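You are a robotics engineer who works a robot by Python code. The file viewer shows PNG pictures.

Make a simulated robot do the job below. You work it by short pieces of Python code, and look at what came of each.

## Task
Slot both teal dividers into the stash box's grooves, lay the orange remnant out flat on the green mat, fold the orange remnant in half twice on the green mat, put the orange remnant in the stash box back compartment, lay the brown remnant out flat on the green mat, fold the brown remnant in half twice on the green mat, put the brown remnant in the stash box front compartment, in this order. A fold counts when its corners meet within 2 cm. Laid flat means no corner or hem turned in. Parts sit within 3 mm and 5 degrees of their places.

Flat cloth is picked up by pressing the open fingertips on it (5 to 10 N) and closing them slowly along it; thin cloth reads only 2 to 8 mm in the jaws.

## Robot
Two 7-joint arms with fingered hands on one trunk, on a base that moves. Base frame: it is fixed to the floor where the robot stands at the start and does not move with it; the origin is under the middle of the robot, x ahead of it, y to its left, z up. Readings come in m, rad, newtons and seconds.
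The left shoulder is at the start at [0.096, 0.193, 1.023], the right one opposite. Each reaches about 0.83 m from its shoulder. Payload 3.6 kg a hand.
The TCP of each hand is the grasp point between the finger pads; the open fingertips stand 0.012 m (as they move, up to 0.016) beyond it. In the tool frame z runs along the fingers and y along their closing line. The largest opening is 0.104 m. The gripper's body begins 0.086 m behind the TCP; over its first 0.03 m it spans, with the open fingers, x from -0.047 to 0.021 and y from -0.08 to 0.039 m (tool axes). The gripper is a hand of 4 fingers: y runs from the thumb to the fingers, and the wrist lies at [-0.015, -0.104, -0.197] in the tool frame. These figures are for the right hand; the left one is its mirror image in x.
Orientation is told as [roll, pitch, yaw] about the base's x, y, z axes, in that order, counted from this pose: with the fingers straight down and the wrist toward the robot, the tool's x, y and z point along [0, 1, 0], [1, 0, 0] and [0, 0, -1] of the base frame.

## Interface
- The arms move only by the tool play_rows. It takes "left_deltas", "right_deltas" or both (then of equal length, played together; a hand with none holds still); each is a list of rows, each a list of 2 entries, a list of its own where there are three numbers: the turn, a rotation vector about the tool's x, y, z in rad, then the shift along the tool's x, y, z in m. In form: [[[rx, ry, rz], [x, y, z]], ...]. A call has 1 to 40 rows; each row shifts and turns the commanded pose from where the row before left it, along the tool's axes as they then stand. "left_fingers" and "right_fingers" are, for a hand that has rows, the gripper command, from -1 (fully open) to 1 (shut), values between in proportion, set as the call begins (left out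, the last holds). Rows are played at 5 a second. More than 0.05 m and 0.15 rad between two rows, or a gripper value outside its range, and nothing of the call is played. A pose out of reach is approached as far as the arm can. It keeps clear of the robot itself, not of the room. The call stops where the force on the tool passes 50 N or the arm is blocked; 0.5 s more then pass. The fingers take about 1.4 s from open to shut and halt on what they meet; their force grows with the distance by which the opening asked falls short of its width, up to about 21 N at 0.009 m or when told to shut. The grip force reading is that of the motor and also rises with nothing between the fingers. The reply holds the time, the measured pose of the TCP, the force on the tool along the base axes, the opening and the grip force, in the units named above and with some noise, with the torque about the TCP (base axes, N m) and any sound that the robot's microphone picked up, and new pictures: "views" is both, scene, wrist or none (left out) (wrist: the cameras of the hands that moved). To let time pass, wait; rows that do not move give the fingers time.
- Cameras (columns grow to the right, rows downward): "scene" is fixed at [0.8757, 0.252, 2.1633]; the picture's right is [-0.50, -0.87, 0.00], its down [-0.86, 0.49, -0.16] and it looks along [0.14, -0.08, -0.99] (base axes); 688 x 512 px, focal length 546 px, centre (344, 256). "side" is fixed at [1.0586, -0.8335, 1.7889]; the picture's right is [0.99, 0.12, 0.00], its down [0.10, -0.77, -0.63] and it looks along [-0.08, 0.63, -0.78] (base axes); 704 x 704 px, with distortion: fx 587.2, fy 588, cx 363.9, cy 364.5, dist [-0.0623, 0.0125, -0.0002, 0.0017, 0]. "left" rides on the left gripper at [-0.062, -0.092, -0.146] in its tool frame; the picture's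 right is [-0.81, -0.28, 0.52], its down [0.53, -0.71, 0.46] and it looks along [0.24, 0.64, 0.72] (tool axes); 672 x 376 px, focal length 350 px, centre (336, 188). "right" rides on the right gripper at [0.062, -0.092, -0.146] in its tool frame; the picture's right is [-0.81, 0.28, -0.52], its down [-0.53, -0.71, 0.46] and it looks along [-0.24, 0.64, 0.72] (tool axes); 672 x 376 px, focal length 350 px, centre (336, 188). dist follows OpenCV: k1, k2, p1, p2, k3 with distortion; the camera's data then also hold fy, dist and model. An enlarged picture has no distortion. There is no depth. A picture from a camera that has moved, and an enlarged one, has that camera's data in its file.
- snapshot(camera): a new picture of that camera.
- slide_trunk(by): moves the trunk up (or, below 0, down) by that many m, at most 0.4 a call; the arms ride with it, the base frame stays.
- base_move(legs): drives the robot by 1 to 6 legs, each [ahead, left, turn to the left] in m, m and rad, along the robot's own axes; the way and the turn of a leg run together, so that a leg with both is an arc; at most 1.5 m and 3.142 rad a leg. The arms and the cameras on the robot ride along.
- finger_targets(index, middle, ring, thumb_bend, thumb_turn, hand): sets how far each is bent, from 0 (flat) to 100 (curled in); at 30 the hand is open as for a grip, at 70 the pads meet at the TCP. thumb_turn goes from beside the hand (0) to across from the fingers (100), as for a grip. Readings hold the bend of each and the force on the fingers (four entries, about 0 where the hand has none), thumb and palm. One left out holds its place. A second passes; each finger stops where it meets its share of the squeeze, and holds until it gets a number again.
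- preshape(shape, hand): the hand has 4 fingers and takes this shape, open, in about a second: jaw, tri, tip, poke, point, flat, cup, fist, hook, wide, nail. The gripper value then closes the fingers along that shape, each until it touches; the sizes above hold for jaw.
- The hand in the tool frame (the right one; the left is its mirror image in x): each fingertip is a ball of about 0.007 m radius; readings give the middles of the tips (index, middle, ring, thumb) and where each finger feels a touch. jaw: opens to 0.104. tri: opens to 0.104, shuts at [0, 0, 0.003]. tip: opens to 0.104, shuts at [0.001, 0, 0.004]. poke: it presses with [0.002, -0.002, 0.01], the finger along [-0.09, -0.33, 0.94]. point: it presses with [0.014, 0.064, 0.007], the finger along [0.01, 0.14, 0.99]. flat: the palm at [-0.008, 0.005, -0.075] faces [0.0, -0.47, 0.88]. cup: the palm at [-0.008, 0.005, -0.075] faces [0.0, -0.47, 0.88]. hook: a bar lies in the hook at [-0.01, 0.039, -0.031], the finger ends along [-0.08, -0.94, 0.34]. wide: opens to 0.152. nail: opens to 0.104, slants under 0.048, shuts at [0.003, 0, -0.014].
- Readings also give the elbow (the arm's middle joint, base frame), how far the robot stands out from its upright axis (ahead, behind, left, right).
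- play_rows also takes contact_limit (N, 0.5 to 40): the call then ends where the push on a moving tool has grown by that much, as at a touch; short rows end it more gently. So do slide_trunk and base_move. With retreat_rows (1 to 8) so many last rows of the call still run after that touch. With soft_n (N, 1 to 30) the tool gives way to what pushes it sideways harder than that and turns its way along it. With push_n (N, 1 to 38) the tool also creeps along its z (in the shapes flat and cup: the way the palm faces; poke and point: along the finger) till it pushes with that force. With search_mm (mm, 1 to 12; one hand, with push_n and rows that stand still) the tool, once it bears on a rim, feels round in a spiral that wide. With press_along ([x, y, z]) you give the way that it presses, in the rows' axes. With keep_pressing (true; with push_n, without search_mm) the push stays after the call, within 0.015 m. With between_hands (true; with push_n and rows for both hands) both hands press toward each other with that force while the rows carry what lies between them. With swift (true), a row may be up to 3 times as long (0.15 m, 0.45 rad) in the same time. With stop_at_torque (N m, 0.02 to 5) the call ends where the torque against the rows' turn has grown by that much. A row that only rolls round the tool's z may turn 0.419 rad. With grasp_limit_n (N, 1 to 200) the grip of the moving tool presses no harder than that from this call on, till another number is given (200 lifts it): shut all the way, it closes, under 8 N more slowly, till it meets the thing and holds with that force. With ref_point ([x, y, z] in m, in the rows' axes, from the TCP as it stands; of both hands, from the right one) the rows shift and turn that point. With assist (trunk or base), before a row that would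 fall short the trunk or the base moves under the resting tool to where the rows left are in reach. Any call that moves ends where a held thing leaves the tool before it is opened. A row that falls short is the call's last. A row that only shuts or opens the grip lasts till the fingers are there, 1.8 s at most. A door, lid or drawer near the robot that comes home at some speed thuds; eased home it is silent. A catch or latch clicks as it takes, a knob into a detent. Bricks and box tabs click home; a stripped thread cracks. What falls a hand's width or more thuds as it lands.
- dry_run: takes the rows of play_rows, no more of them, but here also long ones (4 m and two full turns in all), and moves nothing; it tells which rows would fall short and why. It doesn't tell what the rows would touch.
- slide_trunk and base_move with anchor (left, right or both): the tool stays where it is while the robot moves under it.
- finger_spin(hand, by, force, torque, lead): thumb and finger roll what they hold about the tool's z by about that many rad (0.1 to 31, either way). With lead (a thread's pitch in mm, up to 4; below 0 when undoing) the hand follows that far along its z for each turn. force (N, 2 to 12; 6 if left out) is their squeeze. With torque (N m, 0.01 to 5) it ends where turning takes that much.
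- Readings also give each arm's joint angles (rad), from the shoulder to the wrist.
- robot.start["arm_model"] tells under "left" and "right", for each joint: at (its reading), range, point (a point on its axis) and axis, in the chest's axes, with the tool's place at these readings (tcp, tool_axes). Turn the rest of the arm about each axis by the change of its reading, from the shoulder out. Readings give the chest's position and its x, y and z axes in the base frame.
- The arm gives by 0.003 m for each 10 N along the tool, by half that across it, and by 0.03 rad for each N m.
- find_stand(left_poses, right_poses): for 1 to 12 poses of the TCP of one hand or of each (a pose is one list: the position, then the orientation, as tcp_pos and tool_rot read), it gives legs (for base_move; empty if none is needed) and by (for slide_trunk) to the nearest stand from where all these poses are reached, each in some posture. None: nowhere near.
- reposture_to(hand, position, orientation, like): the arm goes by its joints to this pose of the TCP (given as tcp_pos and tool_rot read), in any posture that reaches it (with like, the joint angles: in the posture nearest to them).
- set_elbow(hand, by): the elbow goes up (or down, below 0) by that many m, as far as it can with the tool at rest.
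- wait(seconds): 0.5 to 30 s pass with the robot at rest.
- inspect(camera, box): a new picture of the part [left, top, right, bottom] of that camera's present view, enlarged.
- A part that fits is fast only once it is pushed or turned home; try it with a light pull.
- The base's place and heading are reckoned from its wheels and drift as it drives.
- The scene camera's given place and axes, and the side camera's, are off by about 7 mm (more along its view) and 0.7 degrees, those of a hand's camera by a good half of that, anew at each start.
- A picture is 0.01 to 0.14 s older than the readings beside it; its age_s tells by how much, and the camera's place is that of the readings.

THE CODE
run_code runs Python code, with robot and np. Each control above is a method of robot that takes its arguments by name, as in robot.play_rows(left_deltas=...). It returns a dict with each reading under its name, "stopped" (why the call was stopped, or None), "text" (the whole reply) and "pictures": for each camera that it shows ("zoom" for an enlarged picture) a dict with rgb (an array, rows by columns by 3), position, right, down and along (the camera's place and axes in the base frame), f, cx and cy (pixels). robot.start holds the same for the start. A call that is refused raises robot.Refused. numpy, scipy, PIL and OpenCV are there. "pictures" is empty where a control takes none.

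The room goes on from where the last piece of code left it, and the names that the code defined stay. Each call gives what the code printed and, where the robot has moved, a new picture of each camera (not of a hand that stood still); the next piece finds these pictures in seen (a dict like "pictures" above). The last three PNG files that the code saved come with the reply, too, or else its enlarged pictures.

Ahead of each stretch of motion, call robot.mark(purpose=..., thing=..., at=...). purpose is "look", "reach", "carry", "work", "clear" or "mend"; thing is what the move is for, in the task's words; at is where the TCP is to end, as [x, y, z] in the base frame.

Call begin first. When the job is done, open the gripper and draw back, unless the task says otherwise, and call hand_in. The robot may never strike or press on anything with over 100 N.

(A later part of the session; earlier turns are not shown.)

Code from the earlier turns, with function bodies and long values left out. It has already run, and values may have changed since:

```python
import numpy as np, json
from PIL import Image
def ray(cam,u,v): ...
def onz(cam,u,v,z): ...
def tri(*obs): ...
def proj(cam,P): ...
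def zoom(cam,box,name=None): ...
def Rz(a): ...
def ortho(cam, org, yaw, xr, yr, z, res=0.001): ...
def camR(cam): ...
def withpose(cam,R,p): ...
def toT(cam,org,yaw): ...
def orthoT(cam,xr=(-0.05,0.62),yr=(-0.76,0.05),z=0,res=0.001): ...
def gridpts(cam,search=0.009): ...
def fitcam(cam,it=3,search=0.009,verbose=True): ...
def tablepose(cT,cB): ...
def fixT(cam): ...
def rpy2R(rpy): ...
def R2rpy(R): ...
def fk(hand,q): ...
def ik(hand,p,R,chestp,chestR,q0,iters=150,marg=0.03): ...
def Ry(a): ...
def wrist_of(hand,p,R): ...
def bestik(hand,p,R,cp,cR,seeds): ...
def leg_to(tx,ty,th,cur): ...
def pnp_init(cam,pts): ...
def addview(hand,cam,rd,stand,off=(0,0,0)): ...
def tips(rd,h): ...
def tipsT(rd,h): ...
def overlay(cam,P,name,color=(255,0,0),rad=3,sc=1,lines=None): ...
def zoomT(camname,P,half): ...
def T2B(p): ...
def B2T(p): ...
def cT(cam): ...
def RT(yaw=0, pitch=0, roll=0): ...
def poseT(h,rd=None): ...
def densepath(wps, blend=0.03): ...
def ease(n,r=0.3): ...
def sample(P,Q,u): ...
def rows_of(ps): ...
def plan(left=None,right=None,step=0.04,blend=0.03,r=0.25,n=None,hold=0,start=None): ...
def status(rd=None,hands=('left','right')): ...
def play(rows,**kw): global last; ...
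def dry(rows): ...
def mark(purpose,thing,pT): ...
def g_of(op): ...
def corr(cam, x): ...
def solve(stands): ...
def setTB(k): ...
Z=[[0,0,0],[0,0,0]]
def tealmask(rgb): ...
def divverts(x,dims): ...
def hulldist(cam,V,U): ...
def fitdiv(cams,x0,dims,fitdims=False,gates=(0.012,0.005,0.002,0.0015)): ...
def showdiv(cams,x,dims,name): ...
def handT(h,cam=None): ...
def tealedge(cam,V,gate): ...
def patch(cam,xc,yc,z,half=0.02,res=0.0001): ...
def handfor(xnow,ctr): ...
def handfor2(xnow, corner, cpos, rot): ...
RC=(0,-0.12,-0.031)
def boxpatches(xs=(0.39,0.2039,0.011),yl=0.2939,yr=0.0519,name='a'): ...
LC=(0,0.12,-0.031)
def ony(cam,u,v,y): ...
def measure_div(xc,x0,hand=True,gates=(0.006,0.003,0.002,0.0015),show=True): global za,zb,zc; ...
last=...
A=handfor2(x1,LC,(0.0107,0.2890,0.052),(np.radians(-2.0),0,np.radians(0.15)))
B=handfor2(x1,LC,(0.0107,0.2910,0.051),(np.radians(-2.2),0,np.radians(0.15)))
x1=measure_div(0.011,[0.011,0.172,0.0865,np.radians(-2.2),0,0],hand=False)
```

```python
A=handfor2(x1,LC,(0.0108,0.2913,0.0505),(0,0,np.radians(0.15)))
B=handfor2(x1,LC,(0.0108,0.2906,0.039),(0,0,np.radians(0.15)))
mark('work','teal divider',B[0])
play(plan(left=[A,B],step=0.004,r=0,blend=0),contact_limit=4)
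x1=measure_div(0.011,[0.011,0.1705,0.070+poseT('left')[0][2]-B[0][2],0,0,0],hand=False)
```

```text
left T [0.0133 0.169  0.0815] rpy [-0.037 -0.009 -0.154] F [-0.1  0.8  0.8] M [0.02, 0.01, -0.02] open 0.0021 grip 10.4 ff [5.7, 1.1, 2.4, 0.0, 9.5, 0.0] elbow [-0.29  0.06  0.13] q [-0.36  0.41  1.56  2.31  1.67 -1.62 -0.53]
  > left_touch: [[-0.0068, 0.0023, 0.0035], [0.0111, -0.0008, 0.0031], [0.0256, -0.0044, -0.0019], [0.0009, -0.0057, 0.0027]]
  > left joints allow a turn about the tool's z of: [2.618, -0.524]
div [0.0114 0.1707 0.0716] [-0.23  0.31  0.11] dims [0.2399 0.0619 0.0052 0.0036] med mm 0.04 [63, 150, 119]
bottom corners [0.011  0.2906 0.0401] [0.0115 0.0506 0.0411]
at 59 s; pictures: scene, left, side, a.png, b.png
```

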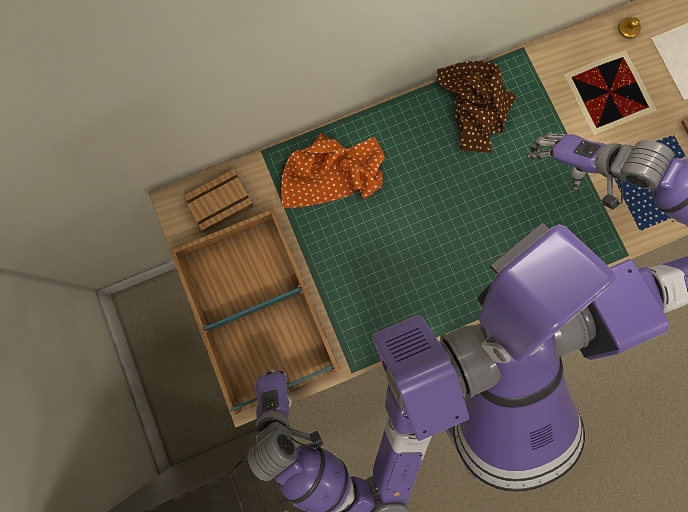

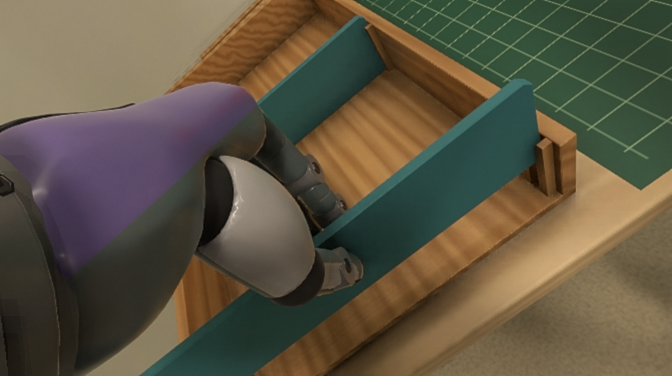

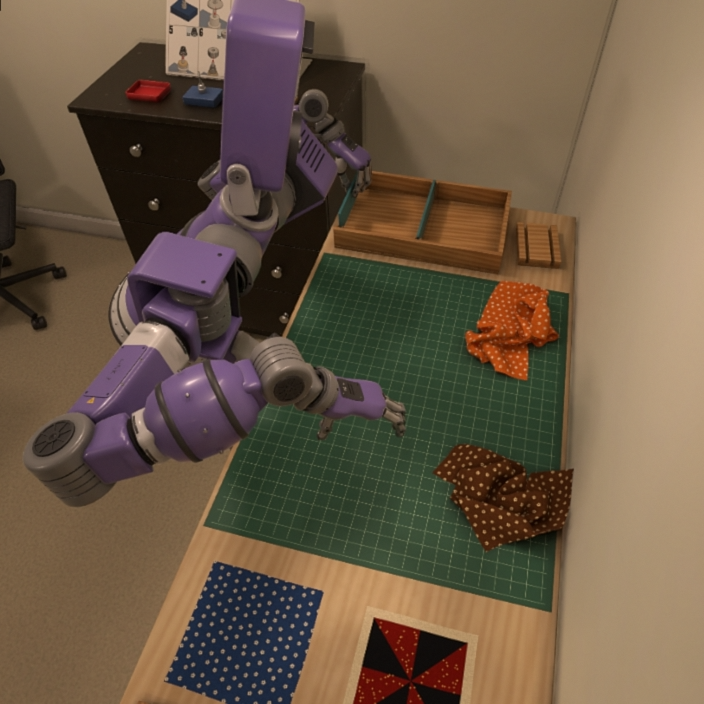

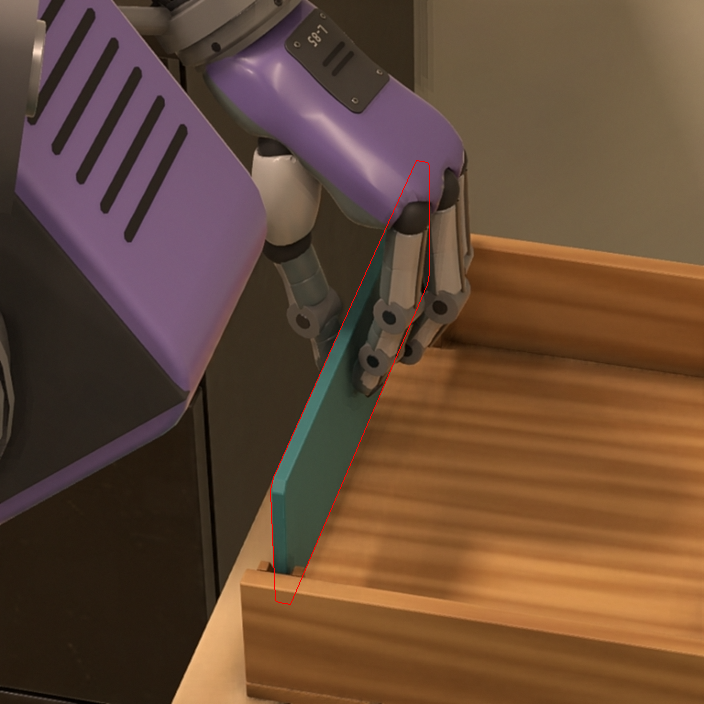

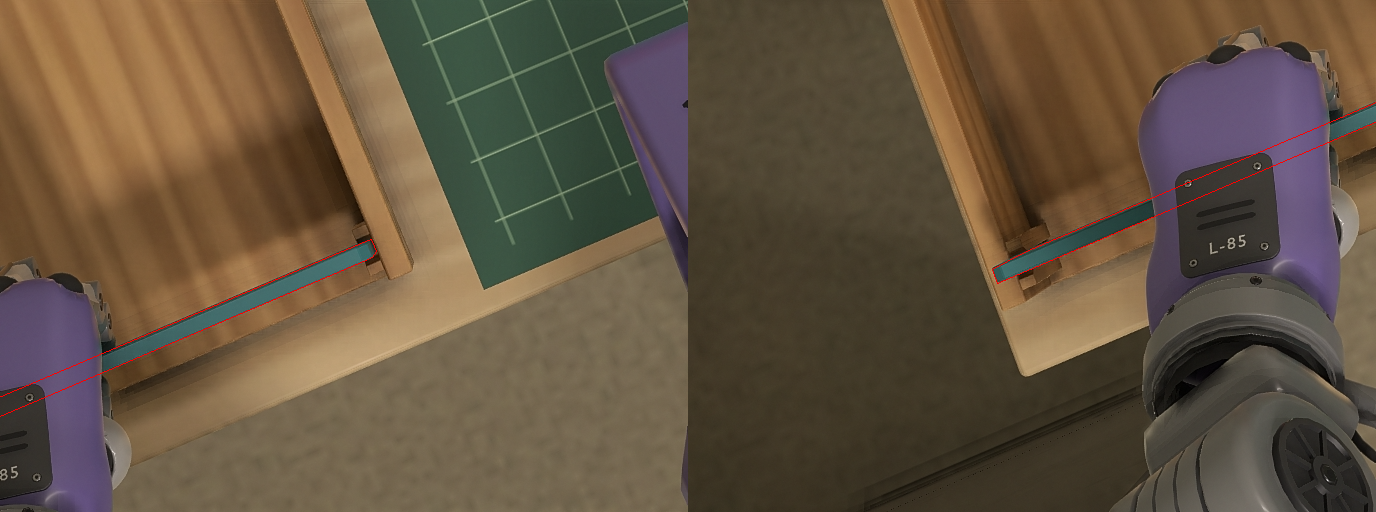

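```python
p,R=poseT('left');B=(p+[-0.0003,0,-0.038],R)
rows=plan(left=[B],step=0.005,r=0);dry(rows)
mark('work','teal divider',B[0])
play(rows,contact_limit=8)
zs=zoomT('scene',(0.46,-0.125,0.01),72);zd=zoomT('side',(0.46,-0.125,0.01),62)
Image.fromarray(zs['rgb']).save('a.png');Image.fromarray(zd['rgb']).save('b.png')
za=zoomT('side',(0.011,0.17,0.06),58);Image.fromarray(za['rgb']).save('c.png')
```

```text
8 rows: every row is in reach
left fingertips at the last pose, as now bent (base frame): [[0.869, 0.408, 0.861], [0.873, 0.426, 0.861], [0.873, 0.442, 0.866], [0.854, 0.42, 0.862]]
STOPPED: stopped in row 8 (left hand): the force on the tool changed by as much as was asked; the commanded pose now lies on the row's line, as far along as the tool got
left T [0.0125 0.168  0.0497] rpy [-0.037 -0.009 -0.156] F [-1.2  0.1 -1.1] M [-0.05, 0.01, 0.02] open 0.0022 grip 10.0 ff [6.3, 1.4, 2.7, 0.0, 10.2, 0.0] elbow [-0.29  0.05  0.11] q [-0.34  0.34  1.46  2.29  1.6  -1.58 -0.61]
  > left_touch: [[-0.0073, 0.0025, 0.0035], [0.0101, -0.0007, 0.0035], [0.0257, -0.0041, -0.0017], [0.0012, -0.0062, 0.0032]]
  > left joints allow a turn about the tool's z of: [3.142, -0.524]
  > stopped in row 8 (left hand): the force on the tool changed by as much as was asked; the commanded pose now lies on the row's line, as far along as the tool got
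at 62 s; pictures: scene, left, side, a.png, b.png, c.png
```

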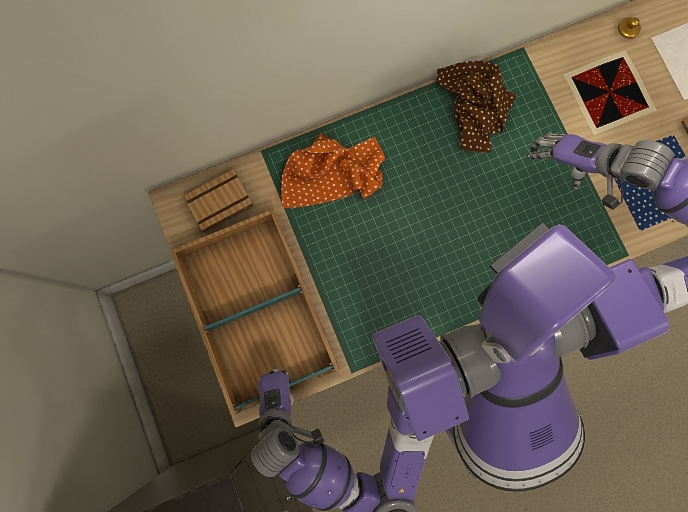

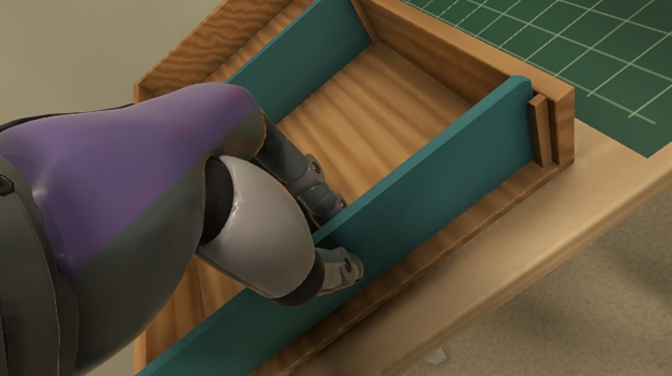

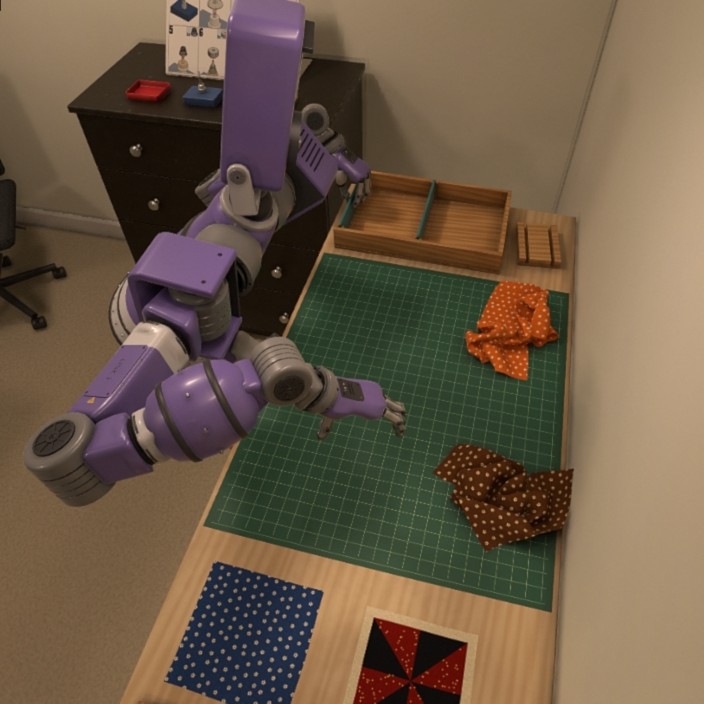

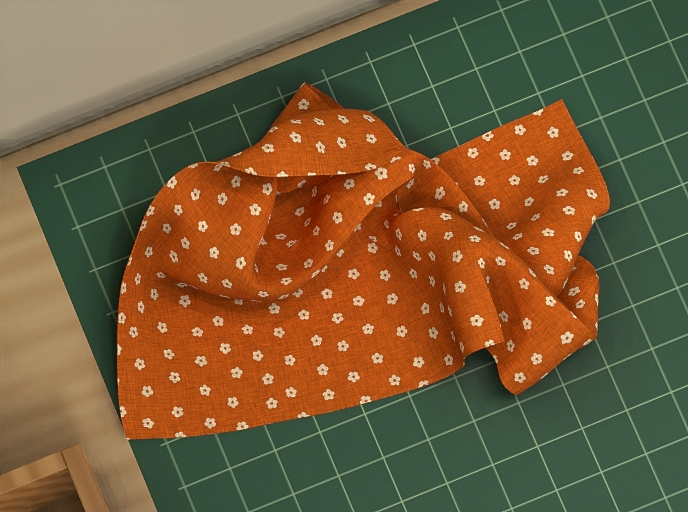

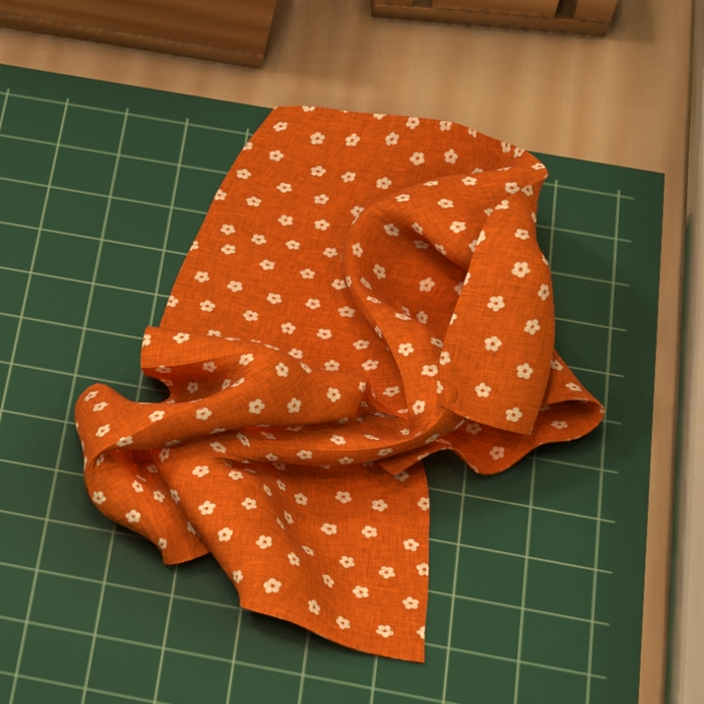

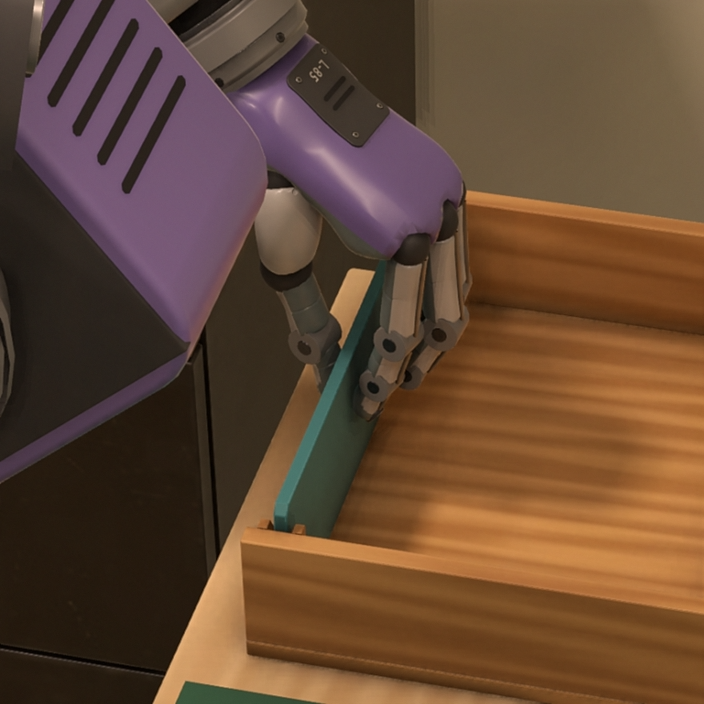

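```python
print('div2 top right',ony(za,283,510,0.054))
print('A',tri((zs,126,438),(zd,275,106)),'B',tri((zs,562,100),(zd,424,661)),'D?',tri((zs,403,155),(zd,445,405)),'flap',tri((zs,375,112),(zd,531,434)))
def zoomT2(camname,P,half):
    z=zoomT(camname,P,half);return z
z1=zoomT('scene',(0.49,-0.15,0.03),30);z2=zoomT('side',(0.49,-0.15,0.03),30);z3=zoomT('side',(0.39,-0.22,0.015),30);z4=zoomT('scene',(0.39,-0.22,0.015),30)
Image.fromarray(np.concatenate([z1['rgb'],z4['rgb']],1)).save('a.png');Image.fromarray(np.concatenate([z2['rgb'],z3['rgb']],1)).save('b.png')
zr=robot.inspect(camera='right',box=[150,0,330,100])['pictures']['zoom'];Image.fromarray(zr['rgb']).save('c.png')
```

```text
div2 top right [0.0119 0.054  0.0672]
A (array([0.416 , 0.0187, 0.0015]), [0.0004, 0.0004]) B (array([ 0.4994, -0.2637,  0.0019]), [0.0002, 0.0002]) D? (array([ 0.4919, -0.1689,  0.0373]), [0.0007, 0.0007]) flap (array([ 0.5247, -0.1658,  0.0259]), [0.0021, 0.0021])
at 62 s; pictures: a.png, b.png, c.png
```

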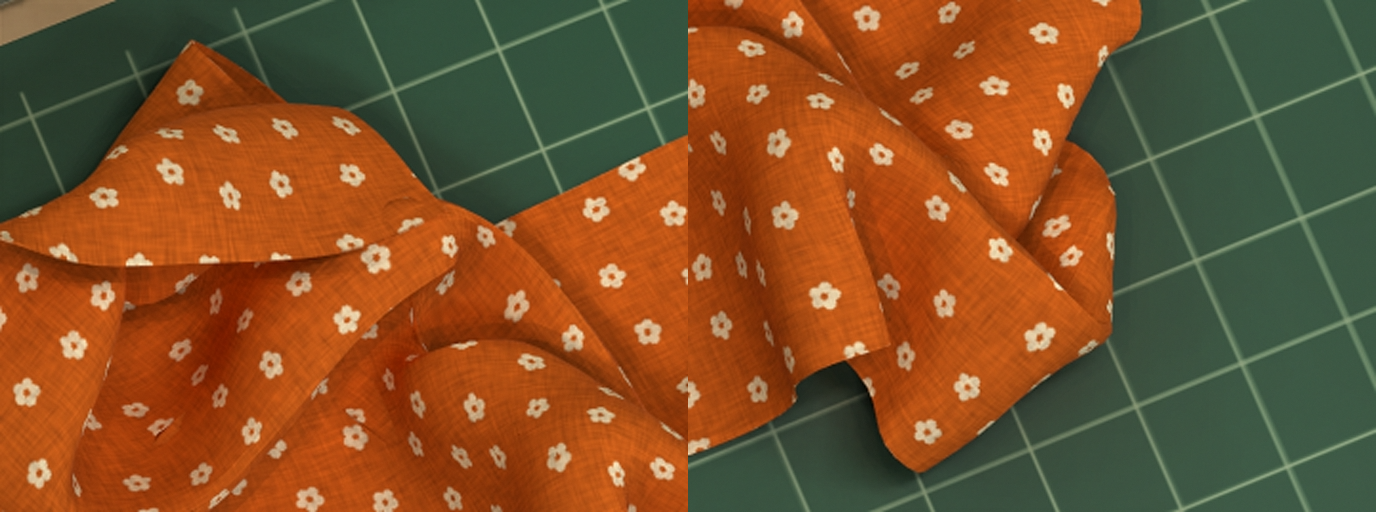

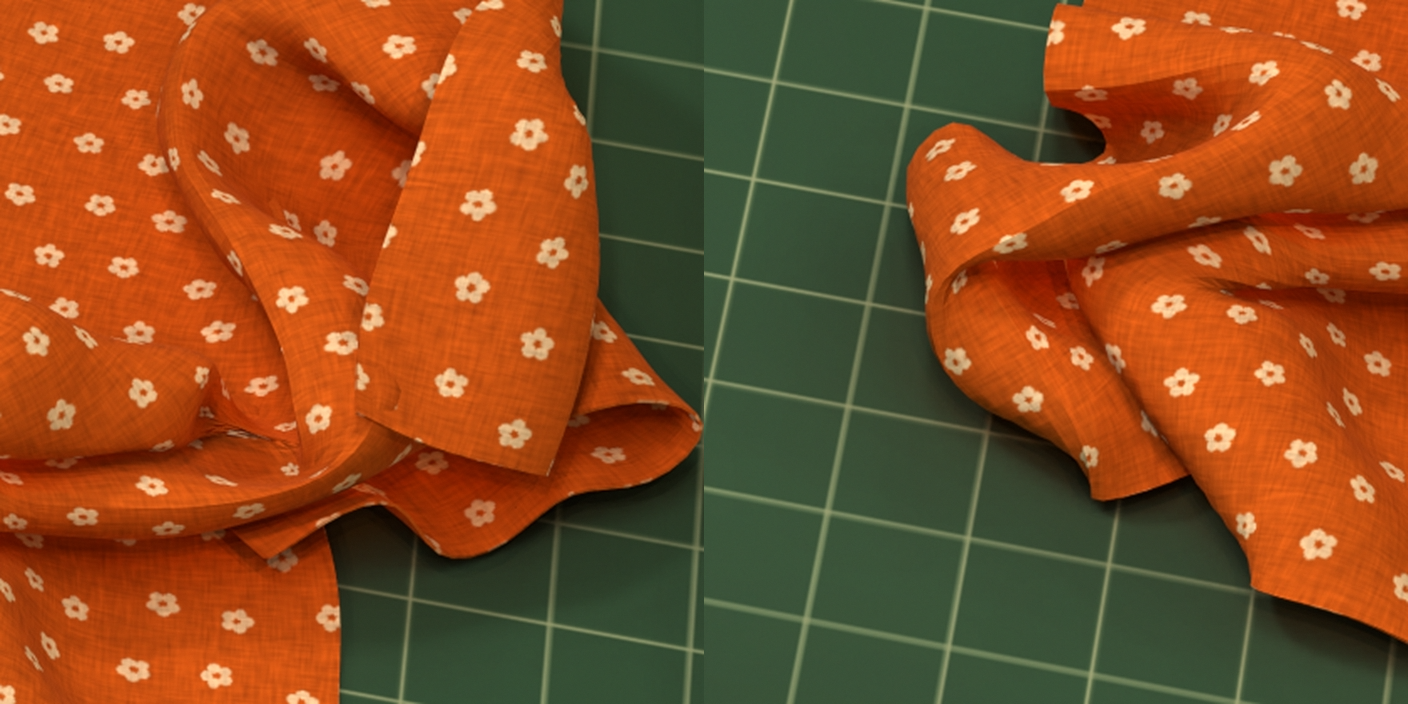

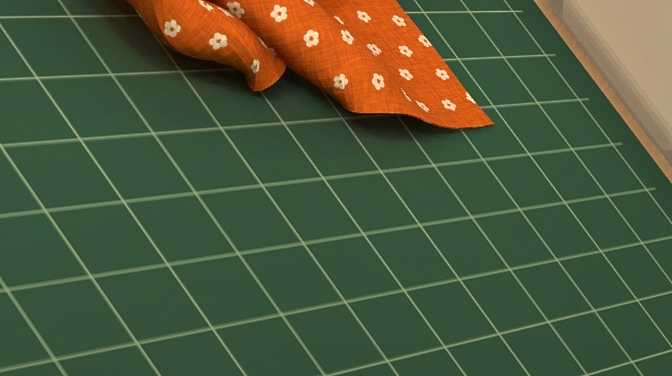

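```python
p,R=poseT('left')
mark('clear','teal divider',p+[0,0,0.06])
play({'left_deltas':[Z]},left_fingers=g_of(0.040))
A=np.array([0.416,0.0187,0]);yawA=np.radians(-45)
RA=RT(yawA);ty=RA[:,1]
thumb=A+0.010*np.array([0.48,-0.88,0]);tA=thumb+0.027*ty
print('tcp',tA,'tips',[ (tA+RA@np.array(t)).round(3) for t in last['left_fingertips']])
p,R=poseT('left')
rows=plan(left=[(p+[0,0,0.075],R),((0.30,0.05,0.13),RT(-0.55)),((tA[0],tA[1],0.10),RA),((tA[0],tA[1],0.035),RA)],step=0.04,blend=0.025)
d=dry(rows)
if 'every row' in d['text']:
    mark('reach','orange remnant',(tA[0],tA[1],0.012))
    play(rows)
    za=zoomT('side',(0.43,0.0,0.03),58);overlay(za,tipsT(last,'left'),'a')
    zb=zoomT('side',(0.11,0.17,0.06),64);Image.fromarray(zb['rgb']).save('b.png')
```

```text
left T [0.0128 0.1682 0.0501] rpy [-0.037 -0.011 -0.154] F [ 0.3 -0.6  0.1] M [0.05, 0.0, 0.02] open 0.039 grip 0.1 ff [0.0, 0.0, 0.0, 0.0, 0.0, 0.0] elbow [-0.29  0.05  0.12] q [-0.34  0.35  1.46  2.29  1.6  -1.58 -0.61]
  > left joints allow a turn about the tool's z of: [3.142, -0.524]
tcp [ 0.4399 -0.0092  0.    ] tips [array([ 0.454, -0.034, -0.004]), array([ 0.467, -0.021, -0.004]), array([ 0.479, -0.009, -0.   ]), array([ 0.42 ,  0.01 , -0.004])]
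19 rows: every row is in reach
left fingertips at the last pose, as now bent (base frame): [[1.276, 0.161, 0.849], [1.29, 0.172, 0.849], [1.303, 0.182, 0.853], [1.248, 0.209, 0.85]]
left T [ 0.439  -0.0093  0.0318] rpy [-0.007  0.005 -0.785] F [ 1.1 -0.1 -0.1] M [0.0, 0.02, 0.0] open 0.0394 grip 0.0 ff [0.1, 0.0, 0.0, 0.0, 0.0, 0.0] elbow [0.12 0.16 0.33] q [-0.8   2.14  1.02  1.5   2.09 -0.64 -0.58]
  > left joints allow a turn about the tool's z of: [1.047, -0.175]
at 68 s; pictures: scene, left, side, a.png, b.png
```

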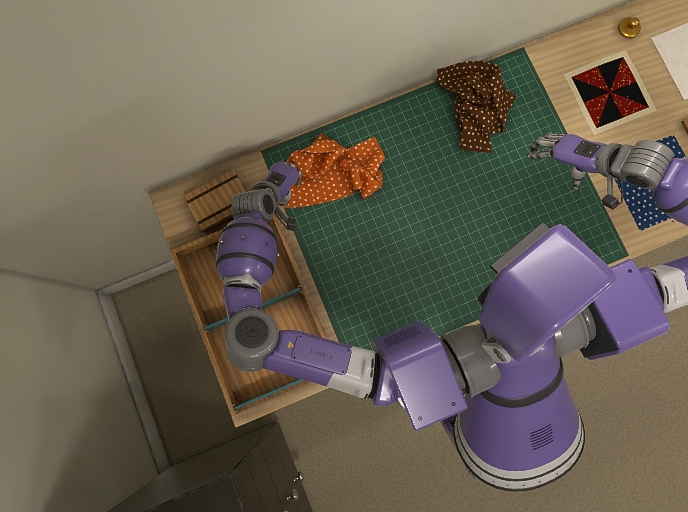

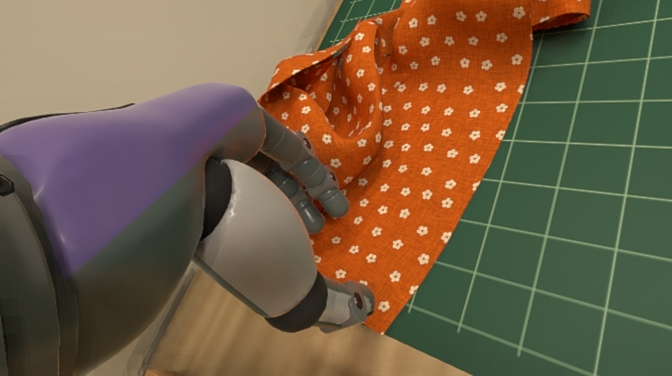

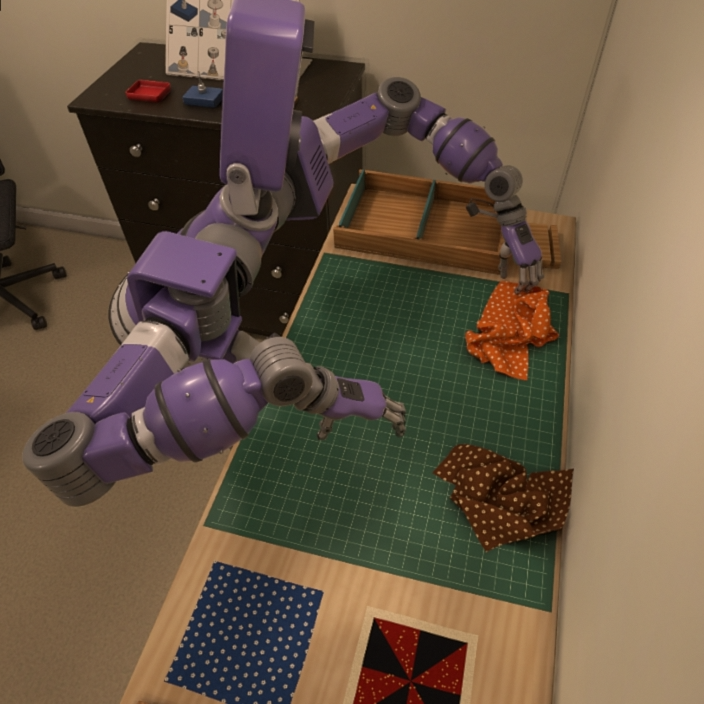

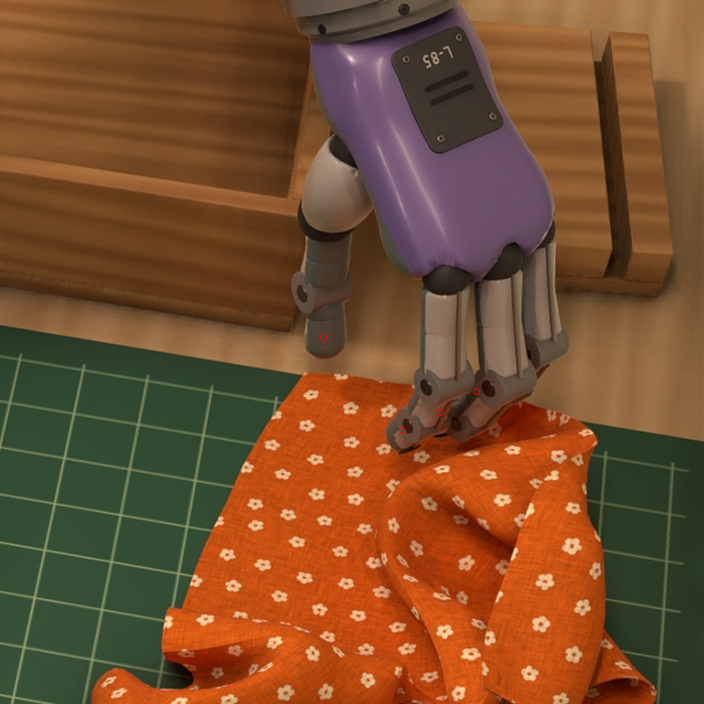

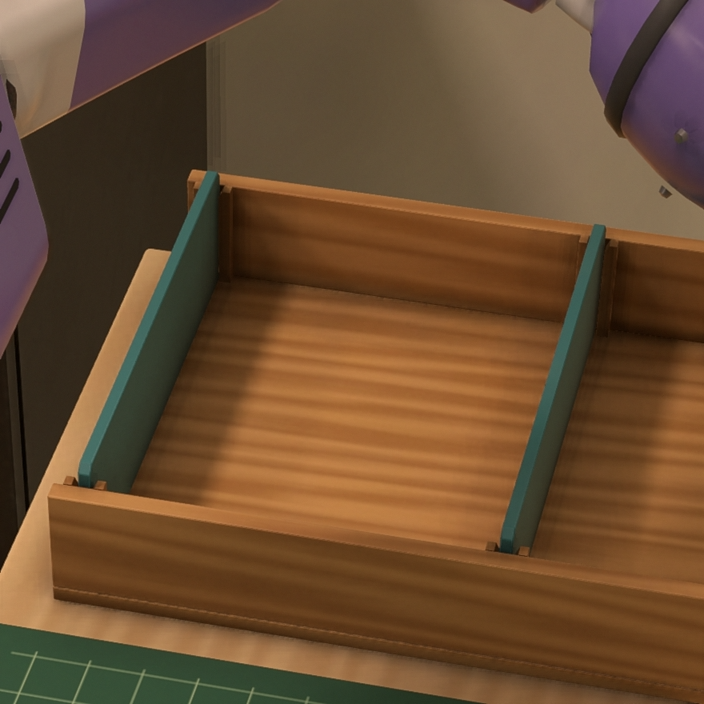

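```python
mark('reach','orange remnant',(tA[0],tA[1],0.011))
play(plan(left=[((tA[0]+0.001,tA[1]-0.002,0.004),RA)],step=0.005,r=0),contact_limit=4)
zz=zoomT('side',(0.43,0.0,0.02),40);i1=zz['rgb']
play({'left_deltas':[Z]*8},left_fingers=1,push_n=7,grasp_limit_n=7.9)
print(last['left_fingertips'],last['t'])
zz=zoomT('side',(0.43,0.0,0.02),40);Image.fromarray(np.concatenate([i1,zz['rgb']],1)).save('a.png')
zl=robot.inspect(camera='left',box=[240,170,460,340])['pictures']['zoom'];Image.fromarray(zl['rgb']).save('b.png')
```

```text
STOPPED: stopped in row 6 (left hand): the force on the tool changed by as much as was asked; the commanded pose now lies on the row's line, as far along as the tool got
left T [ 0.4418 -0.0116  0.0108] rpy [ 0.006 -0.001 -0.781] F [ 0.5  0.2 -0.1] M [-0.03, -0.01, -0.02] open 0.0402 grip 0.1 ff [0.0, 0.1, 0.0, 0.0, 0.0, 0.0] elbow [0.13 0.16 0.32] q [-0.84  2.15  1.01  1.48  2.09 -0.59 -0.6 ]
  > left joints allow a turn about the tool's z of: [1.047, -0.175]
  > stopped in row 6 (left hand): the force on the tool changed by as much as was asked; the commanded pose now lies on the row's line, as far along as the tool got
left T [ 0.4422 -0.0117  0.0111] rpy [ 0.008 -0.005 -0.781] F [0.3 0.4 5.6] M [0.04, -0.02, -0.02] open 0.0002 grip 7.7 ff [0.1, 0.0, 0.1, 0.0, 0.2, 0.0] elbow [0.13 0.16 0.32] q [-0.84  2.15  1.01  1.48  2.09 -0.58 -0.6 ]
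  > left joints allow a turn about the tool's z of: [1.047, -0.175]
[[-0.0061, 0.0035, 0.0049], [0.0113, 0.0036, 0.0042], [0.0273, 0.0, 0.0007], [-0.0014, -0.0087, 0.0038]] 72.0
at 72 s; pictures: scene, left, side, a.png, b.png
```

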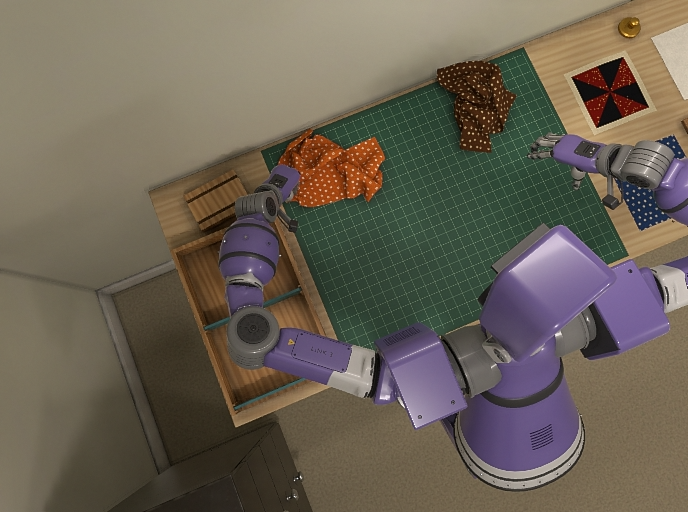

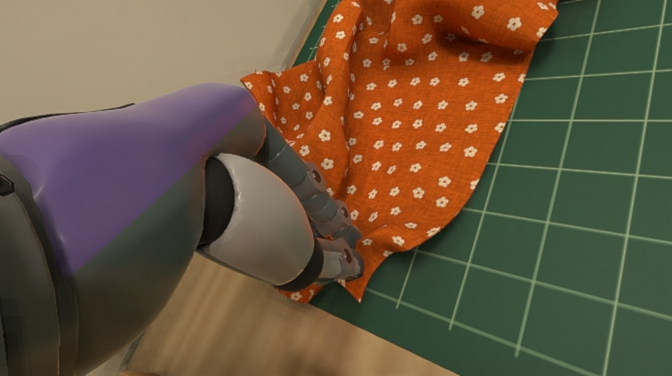

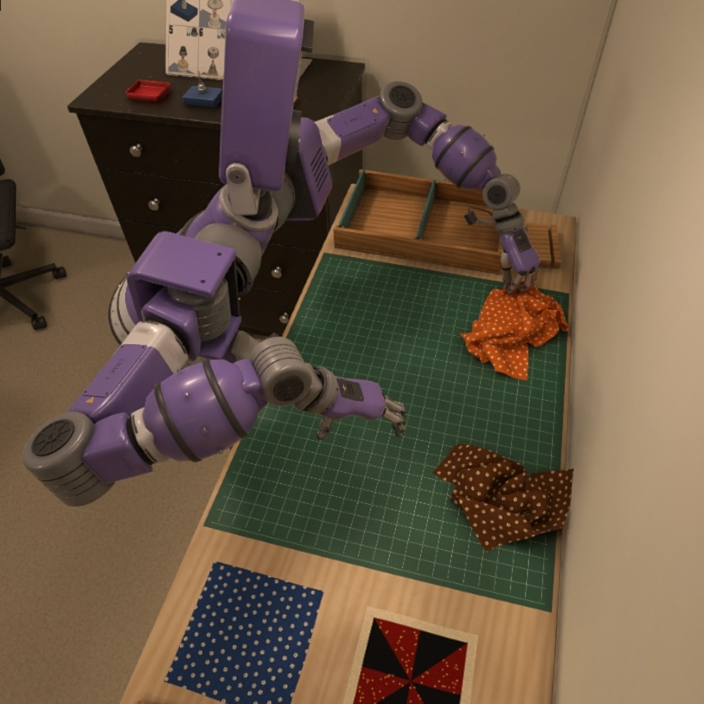

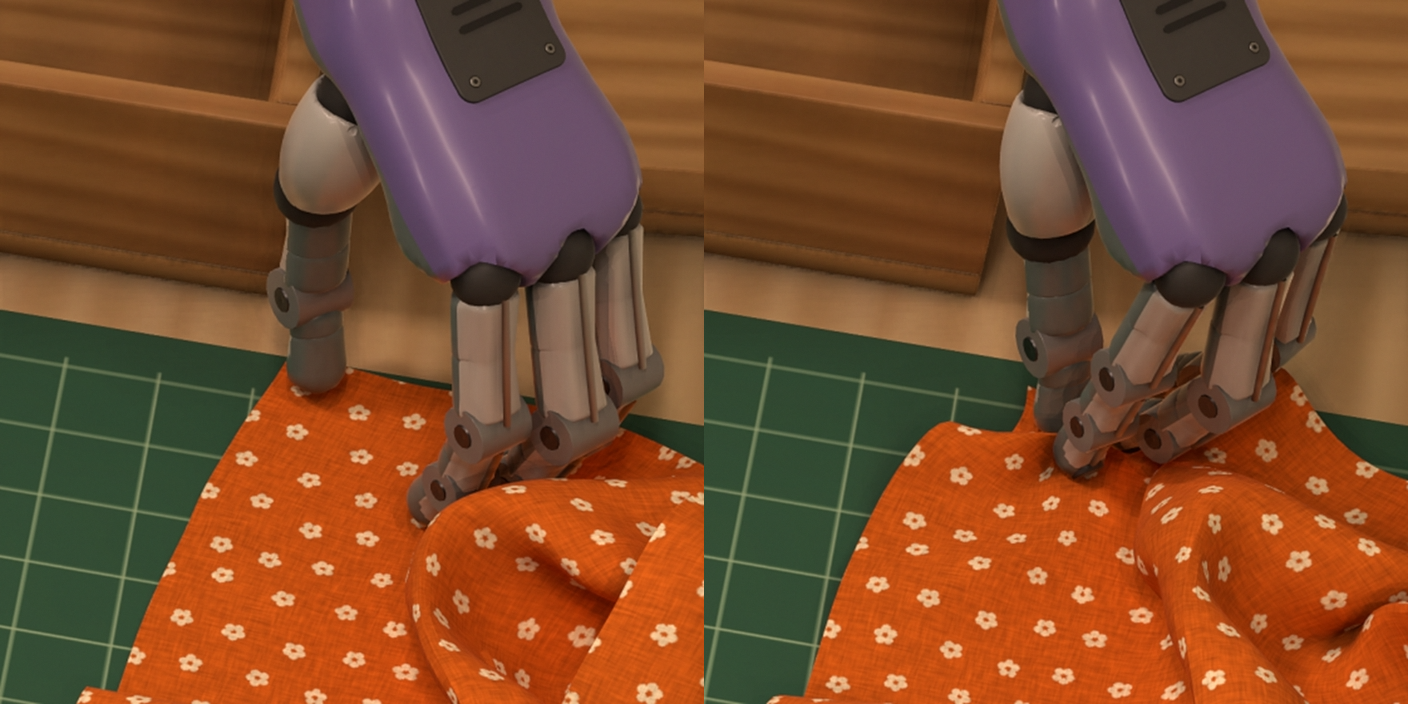

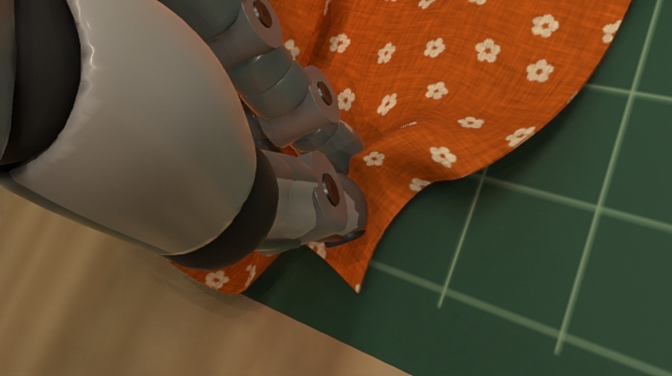

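```python
zs=zoomT('scene',(0.48,-0.125,0.01),72);zd=zoomT('side',(0.48,-0.125,0.01),62)
Image.fromarray(zs['rgb']).save('a.png');Image.fromarray(zd['rgb']).save('b.png')
```

```text
at 72 s; pictures: a.png, b.png
```

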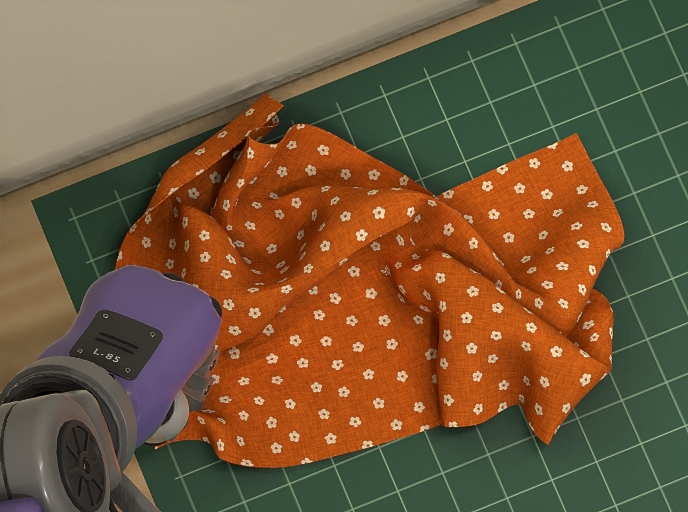

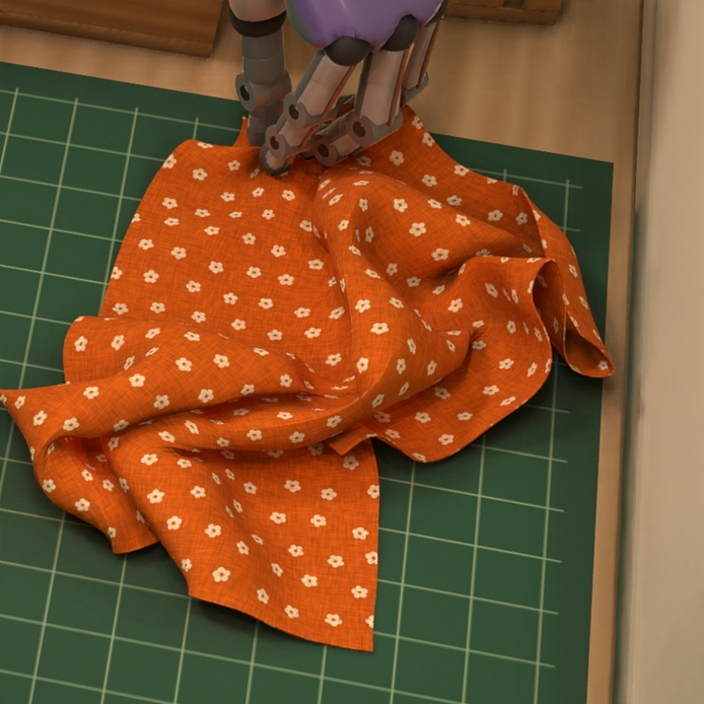

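```python
z3=zoomT('side',(0.37,-0.2,0.015),34);z4=zoomT('scene',(0.38,-0.2,0.015),34)
Image.fromarray(z4['rgb']).save('a.png');Image.fromarray(z3['rgb']).save('b.png')
zl=robot.inspect(camera='left',box=[480,0,672,108])['pictures']['zoom']
zr=robot.inspect(camera='right',box=[110,0,290,100])['pictures']['zoom'];Image.fromarray(np.concatenate([zl['rgb'],zr['rgb']],1)).save('c.png')
```

```text
at 72 s; pictures: a.png, b.png, c.png
```

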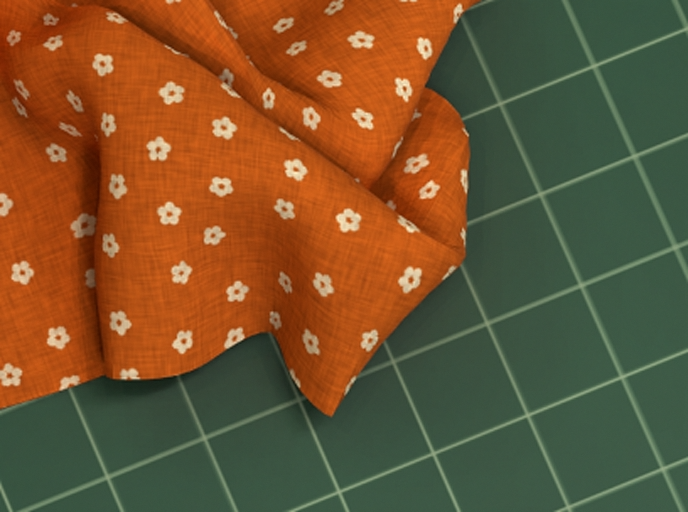

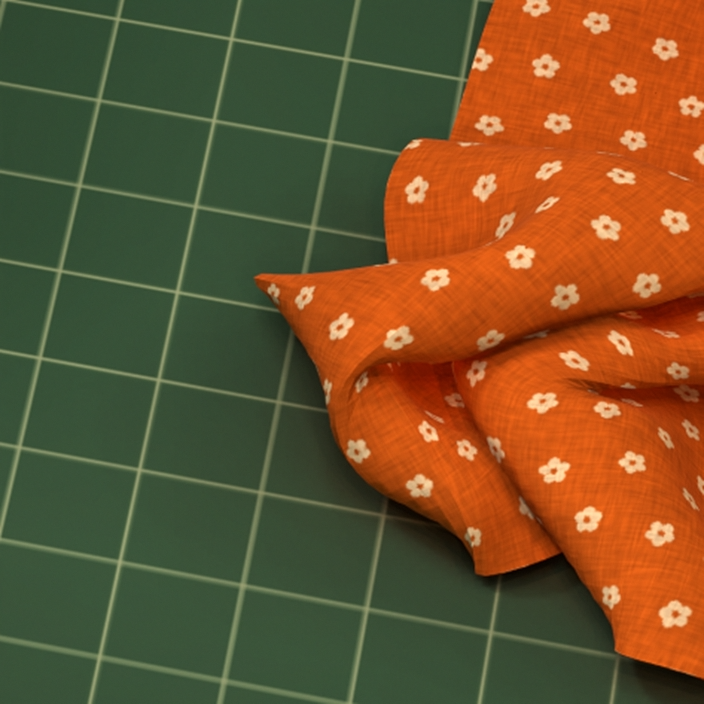

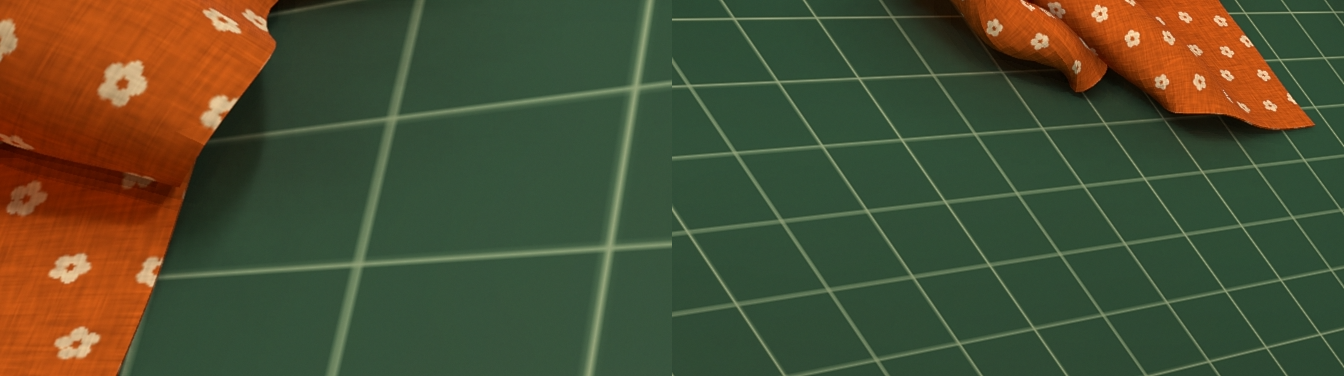

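```python
for n,a,b in [('C',(331,415),(254,277)),('f1',(369,341),(341,327)),('f2',(311,342),(304,297)),('f2b',(350,386),(304,297)),('f3',(411,278),(398,338)),('f4',(322,284),(435,279)),('f5',(348,220),(490,340)),('f6',(284,208),(520,257)),('fold',(463,258),(345,400)),('u1',(416,163),(466,450)),('u2',(429,189),(428,431)),('u3',(464,181),(419,486)),('hem',(106,377),(412,141)),('f7',(182,341),(415,189)),('edge',(430,88),(480,575))]:
    print(n,*tri((z4,*a),(z3,*b)))
```

```text
C [ 0.3456 -0.1819  0.0136] [0.0003, 0.0003]
f1 [ 0.3618 -0.1965  0.0178] [0.0033, 0.0033]
f2 [ 0.3602 -0.185   0.0154] [0.004, 0.004]
f2b [ 0.3534 -0.1881  0.0157] [0.0031, 0.0031]
f3 [ 0.3713 -0.2096  0.0313] [0.0055, 0.0055]
f4 [ 0.3777 -0.1896  0.0294] [0.0044, 0.0044]
f5 [ 0.3907 -0.202   0.0276] [0.0046, 0.0046]
f6 [ 0.3949 -0.1874  0.0387] [0.003, 0.003]
fold [ 0.3674 -0.2245  0.0283] [0.0011, 0.0011]
u1 [ 0.3945 -0.2249  0.0209] [0.0002, 0.0002]
u2 [ 0.3862 -0.2246  0.0243] [0.0002, 0.0002]
u3 [ 0.3865 -0.2344  0.0183] [0.0002, 0.0002]
hem [ 0.374  -0.135   0.0141] [0.0017, 0.0017]
f7 [ 0.3751 -0.1547  0.0199] [0.0004, 0.0004]
edge [ 0.4086 -0.2399  0.0039] [0.007, 0.007]
at 72 s; pictures: none, as the robot has not moved
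```

```python
RC_=RT(-0.12);tC=np.array([0.367,-0.186,0])
rows=plan(right=[((0.34,-0.24,0.12),RT(0.0)),((tC[0],tC[1],0.085),RC_),((tC[0],tC[1],0.05),RC_)],step=0.04,blend=0.025)
d=dry(rows)
if 'every row' in d['text']:
    mark('reach','orange remnant',(tC[0],tC[1],0.011))
    play(rows,right_fingers=g_of(0.034))
    za=zoomT('side',(0.37,-0.19,0.03),50);overlay(za,tipsT(last,'right'),'a')
    cr=handT('right');t=tipsT(last,'right');t0=t.copy();t0[:,2]=0.005;overlay(cr,np.r_[t,t0,[[0.3456,-0.1819,0.0136]]],'b',sc=2)
```

```text
14 rows: right hand would fall short: row 4 (row 4: joint 4 at its end (1 is at the shoulder); short by 0.038 m and 0.052 rad; another posture of the arm reaches the last pose; with assist the robot looks for a place from which the rows are in reach)
right fingertips at the last pose, as now bent (base frame): [[1.23, 0.012, 0.866], [1.227, -0.004, 0.865], [1.223, -0.021, 0.869], [1.115, 0.035, 0.867]]
at 72 s; pictures: scene, side
```

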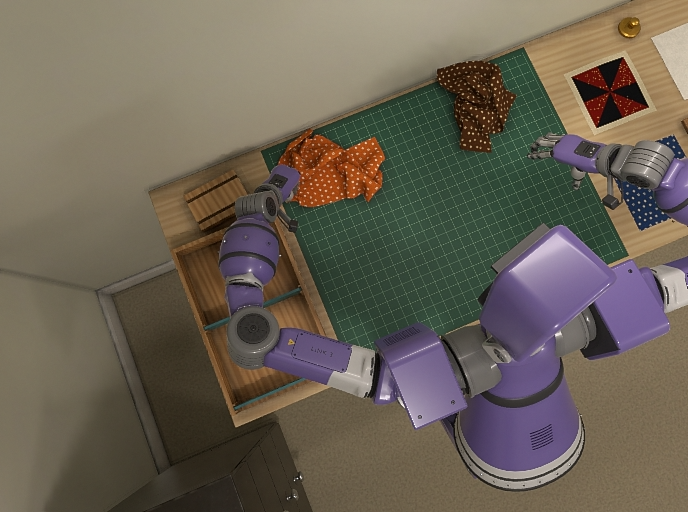

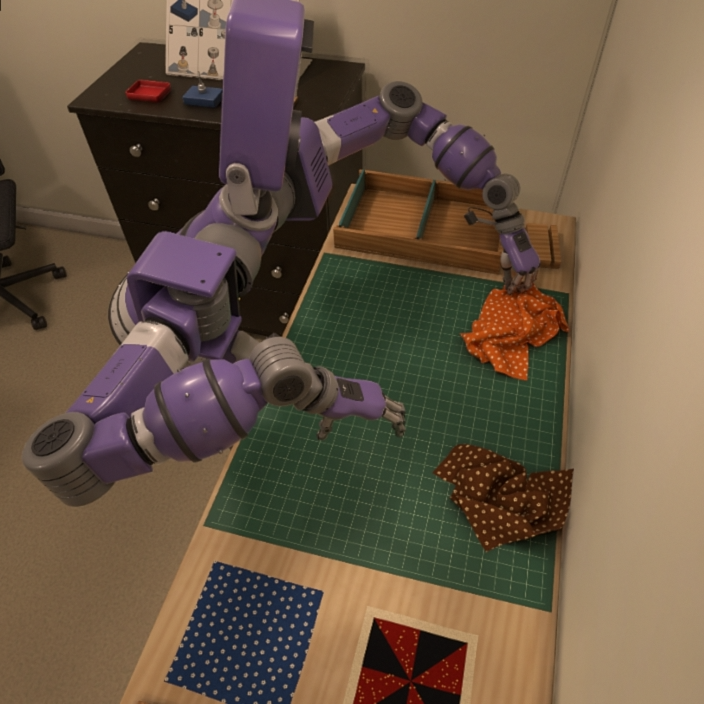

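```python
rows=plan(right=[((0.33,-0.47,0.15),RT(0.4)),((0.365,-0.25,0.115),RT(0.0)),((tC[0],tC[1],0.085),RC_),((tC[0],tC[1],0.05),RC_)],step=0.04,blend=0.03)
d=dry(rows)
if 'every row' in d['text']:
    mark('reach','orange remnant',(tC[0],tC[1],0.011))
    play(rows,right_fingers=g_of(0.034))
    za=zoomT('side',(0.37,-0.19,0.03),50);overlay(za,tipsT(last,'right'),'a')
    cr=handT('right');t=tipsT(last,'right');t0=t.copy();t0[:,2]=0.005;overlay(cr,np.r_[t,t0,[[0.3456,-0.1819,0.0136]]],'b',sc=2)
```

```text
15 rows: every row is in reach
right fingertips at the last pose, as now bent (base frame): [[1.23, 0.012, 0.866], [1.227, -0.004, 0.865], [1.223, -0.021, 0.869], [1.115, 0.035, 0.867]]
right T [ 0.3674 -0.187   0.048 ] rpy [ 0.006  0.004 -0.122] F [ 0.  -0.2 -0.4] M [0.0, -0.01, 0.0] open 0.0334 grip 0.0 ff [0.0, 0.0, 0.1, 0.1, 0.0, 0.1] elbow [ 0.24 -0.48  0.23] q [ 1.9   0.11 -1.5   1.71  0.71 -1.71  1.64]
  > right joints allow a turn about the tool's z of: [1.396, -2.793]
at 76 s; pictures: scene, right, side, a.png, b.png
```

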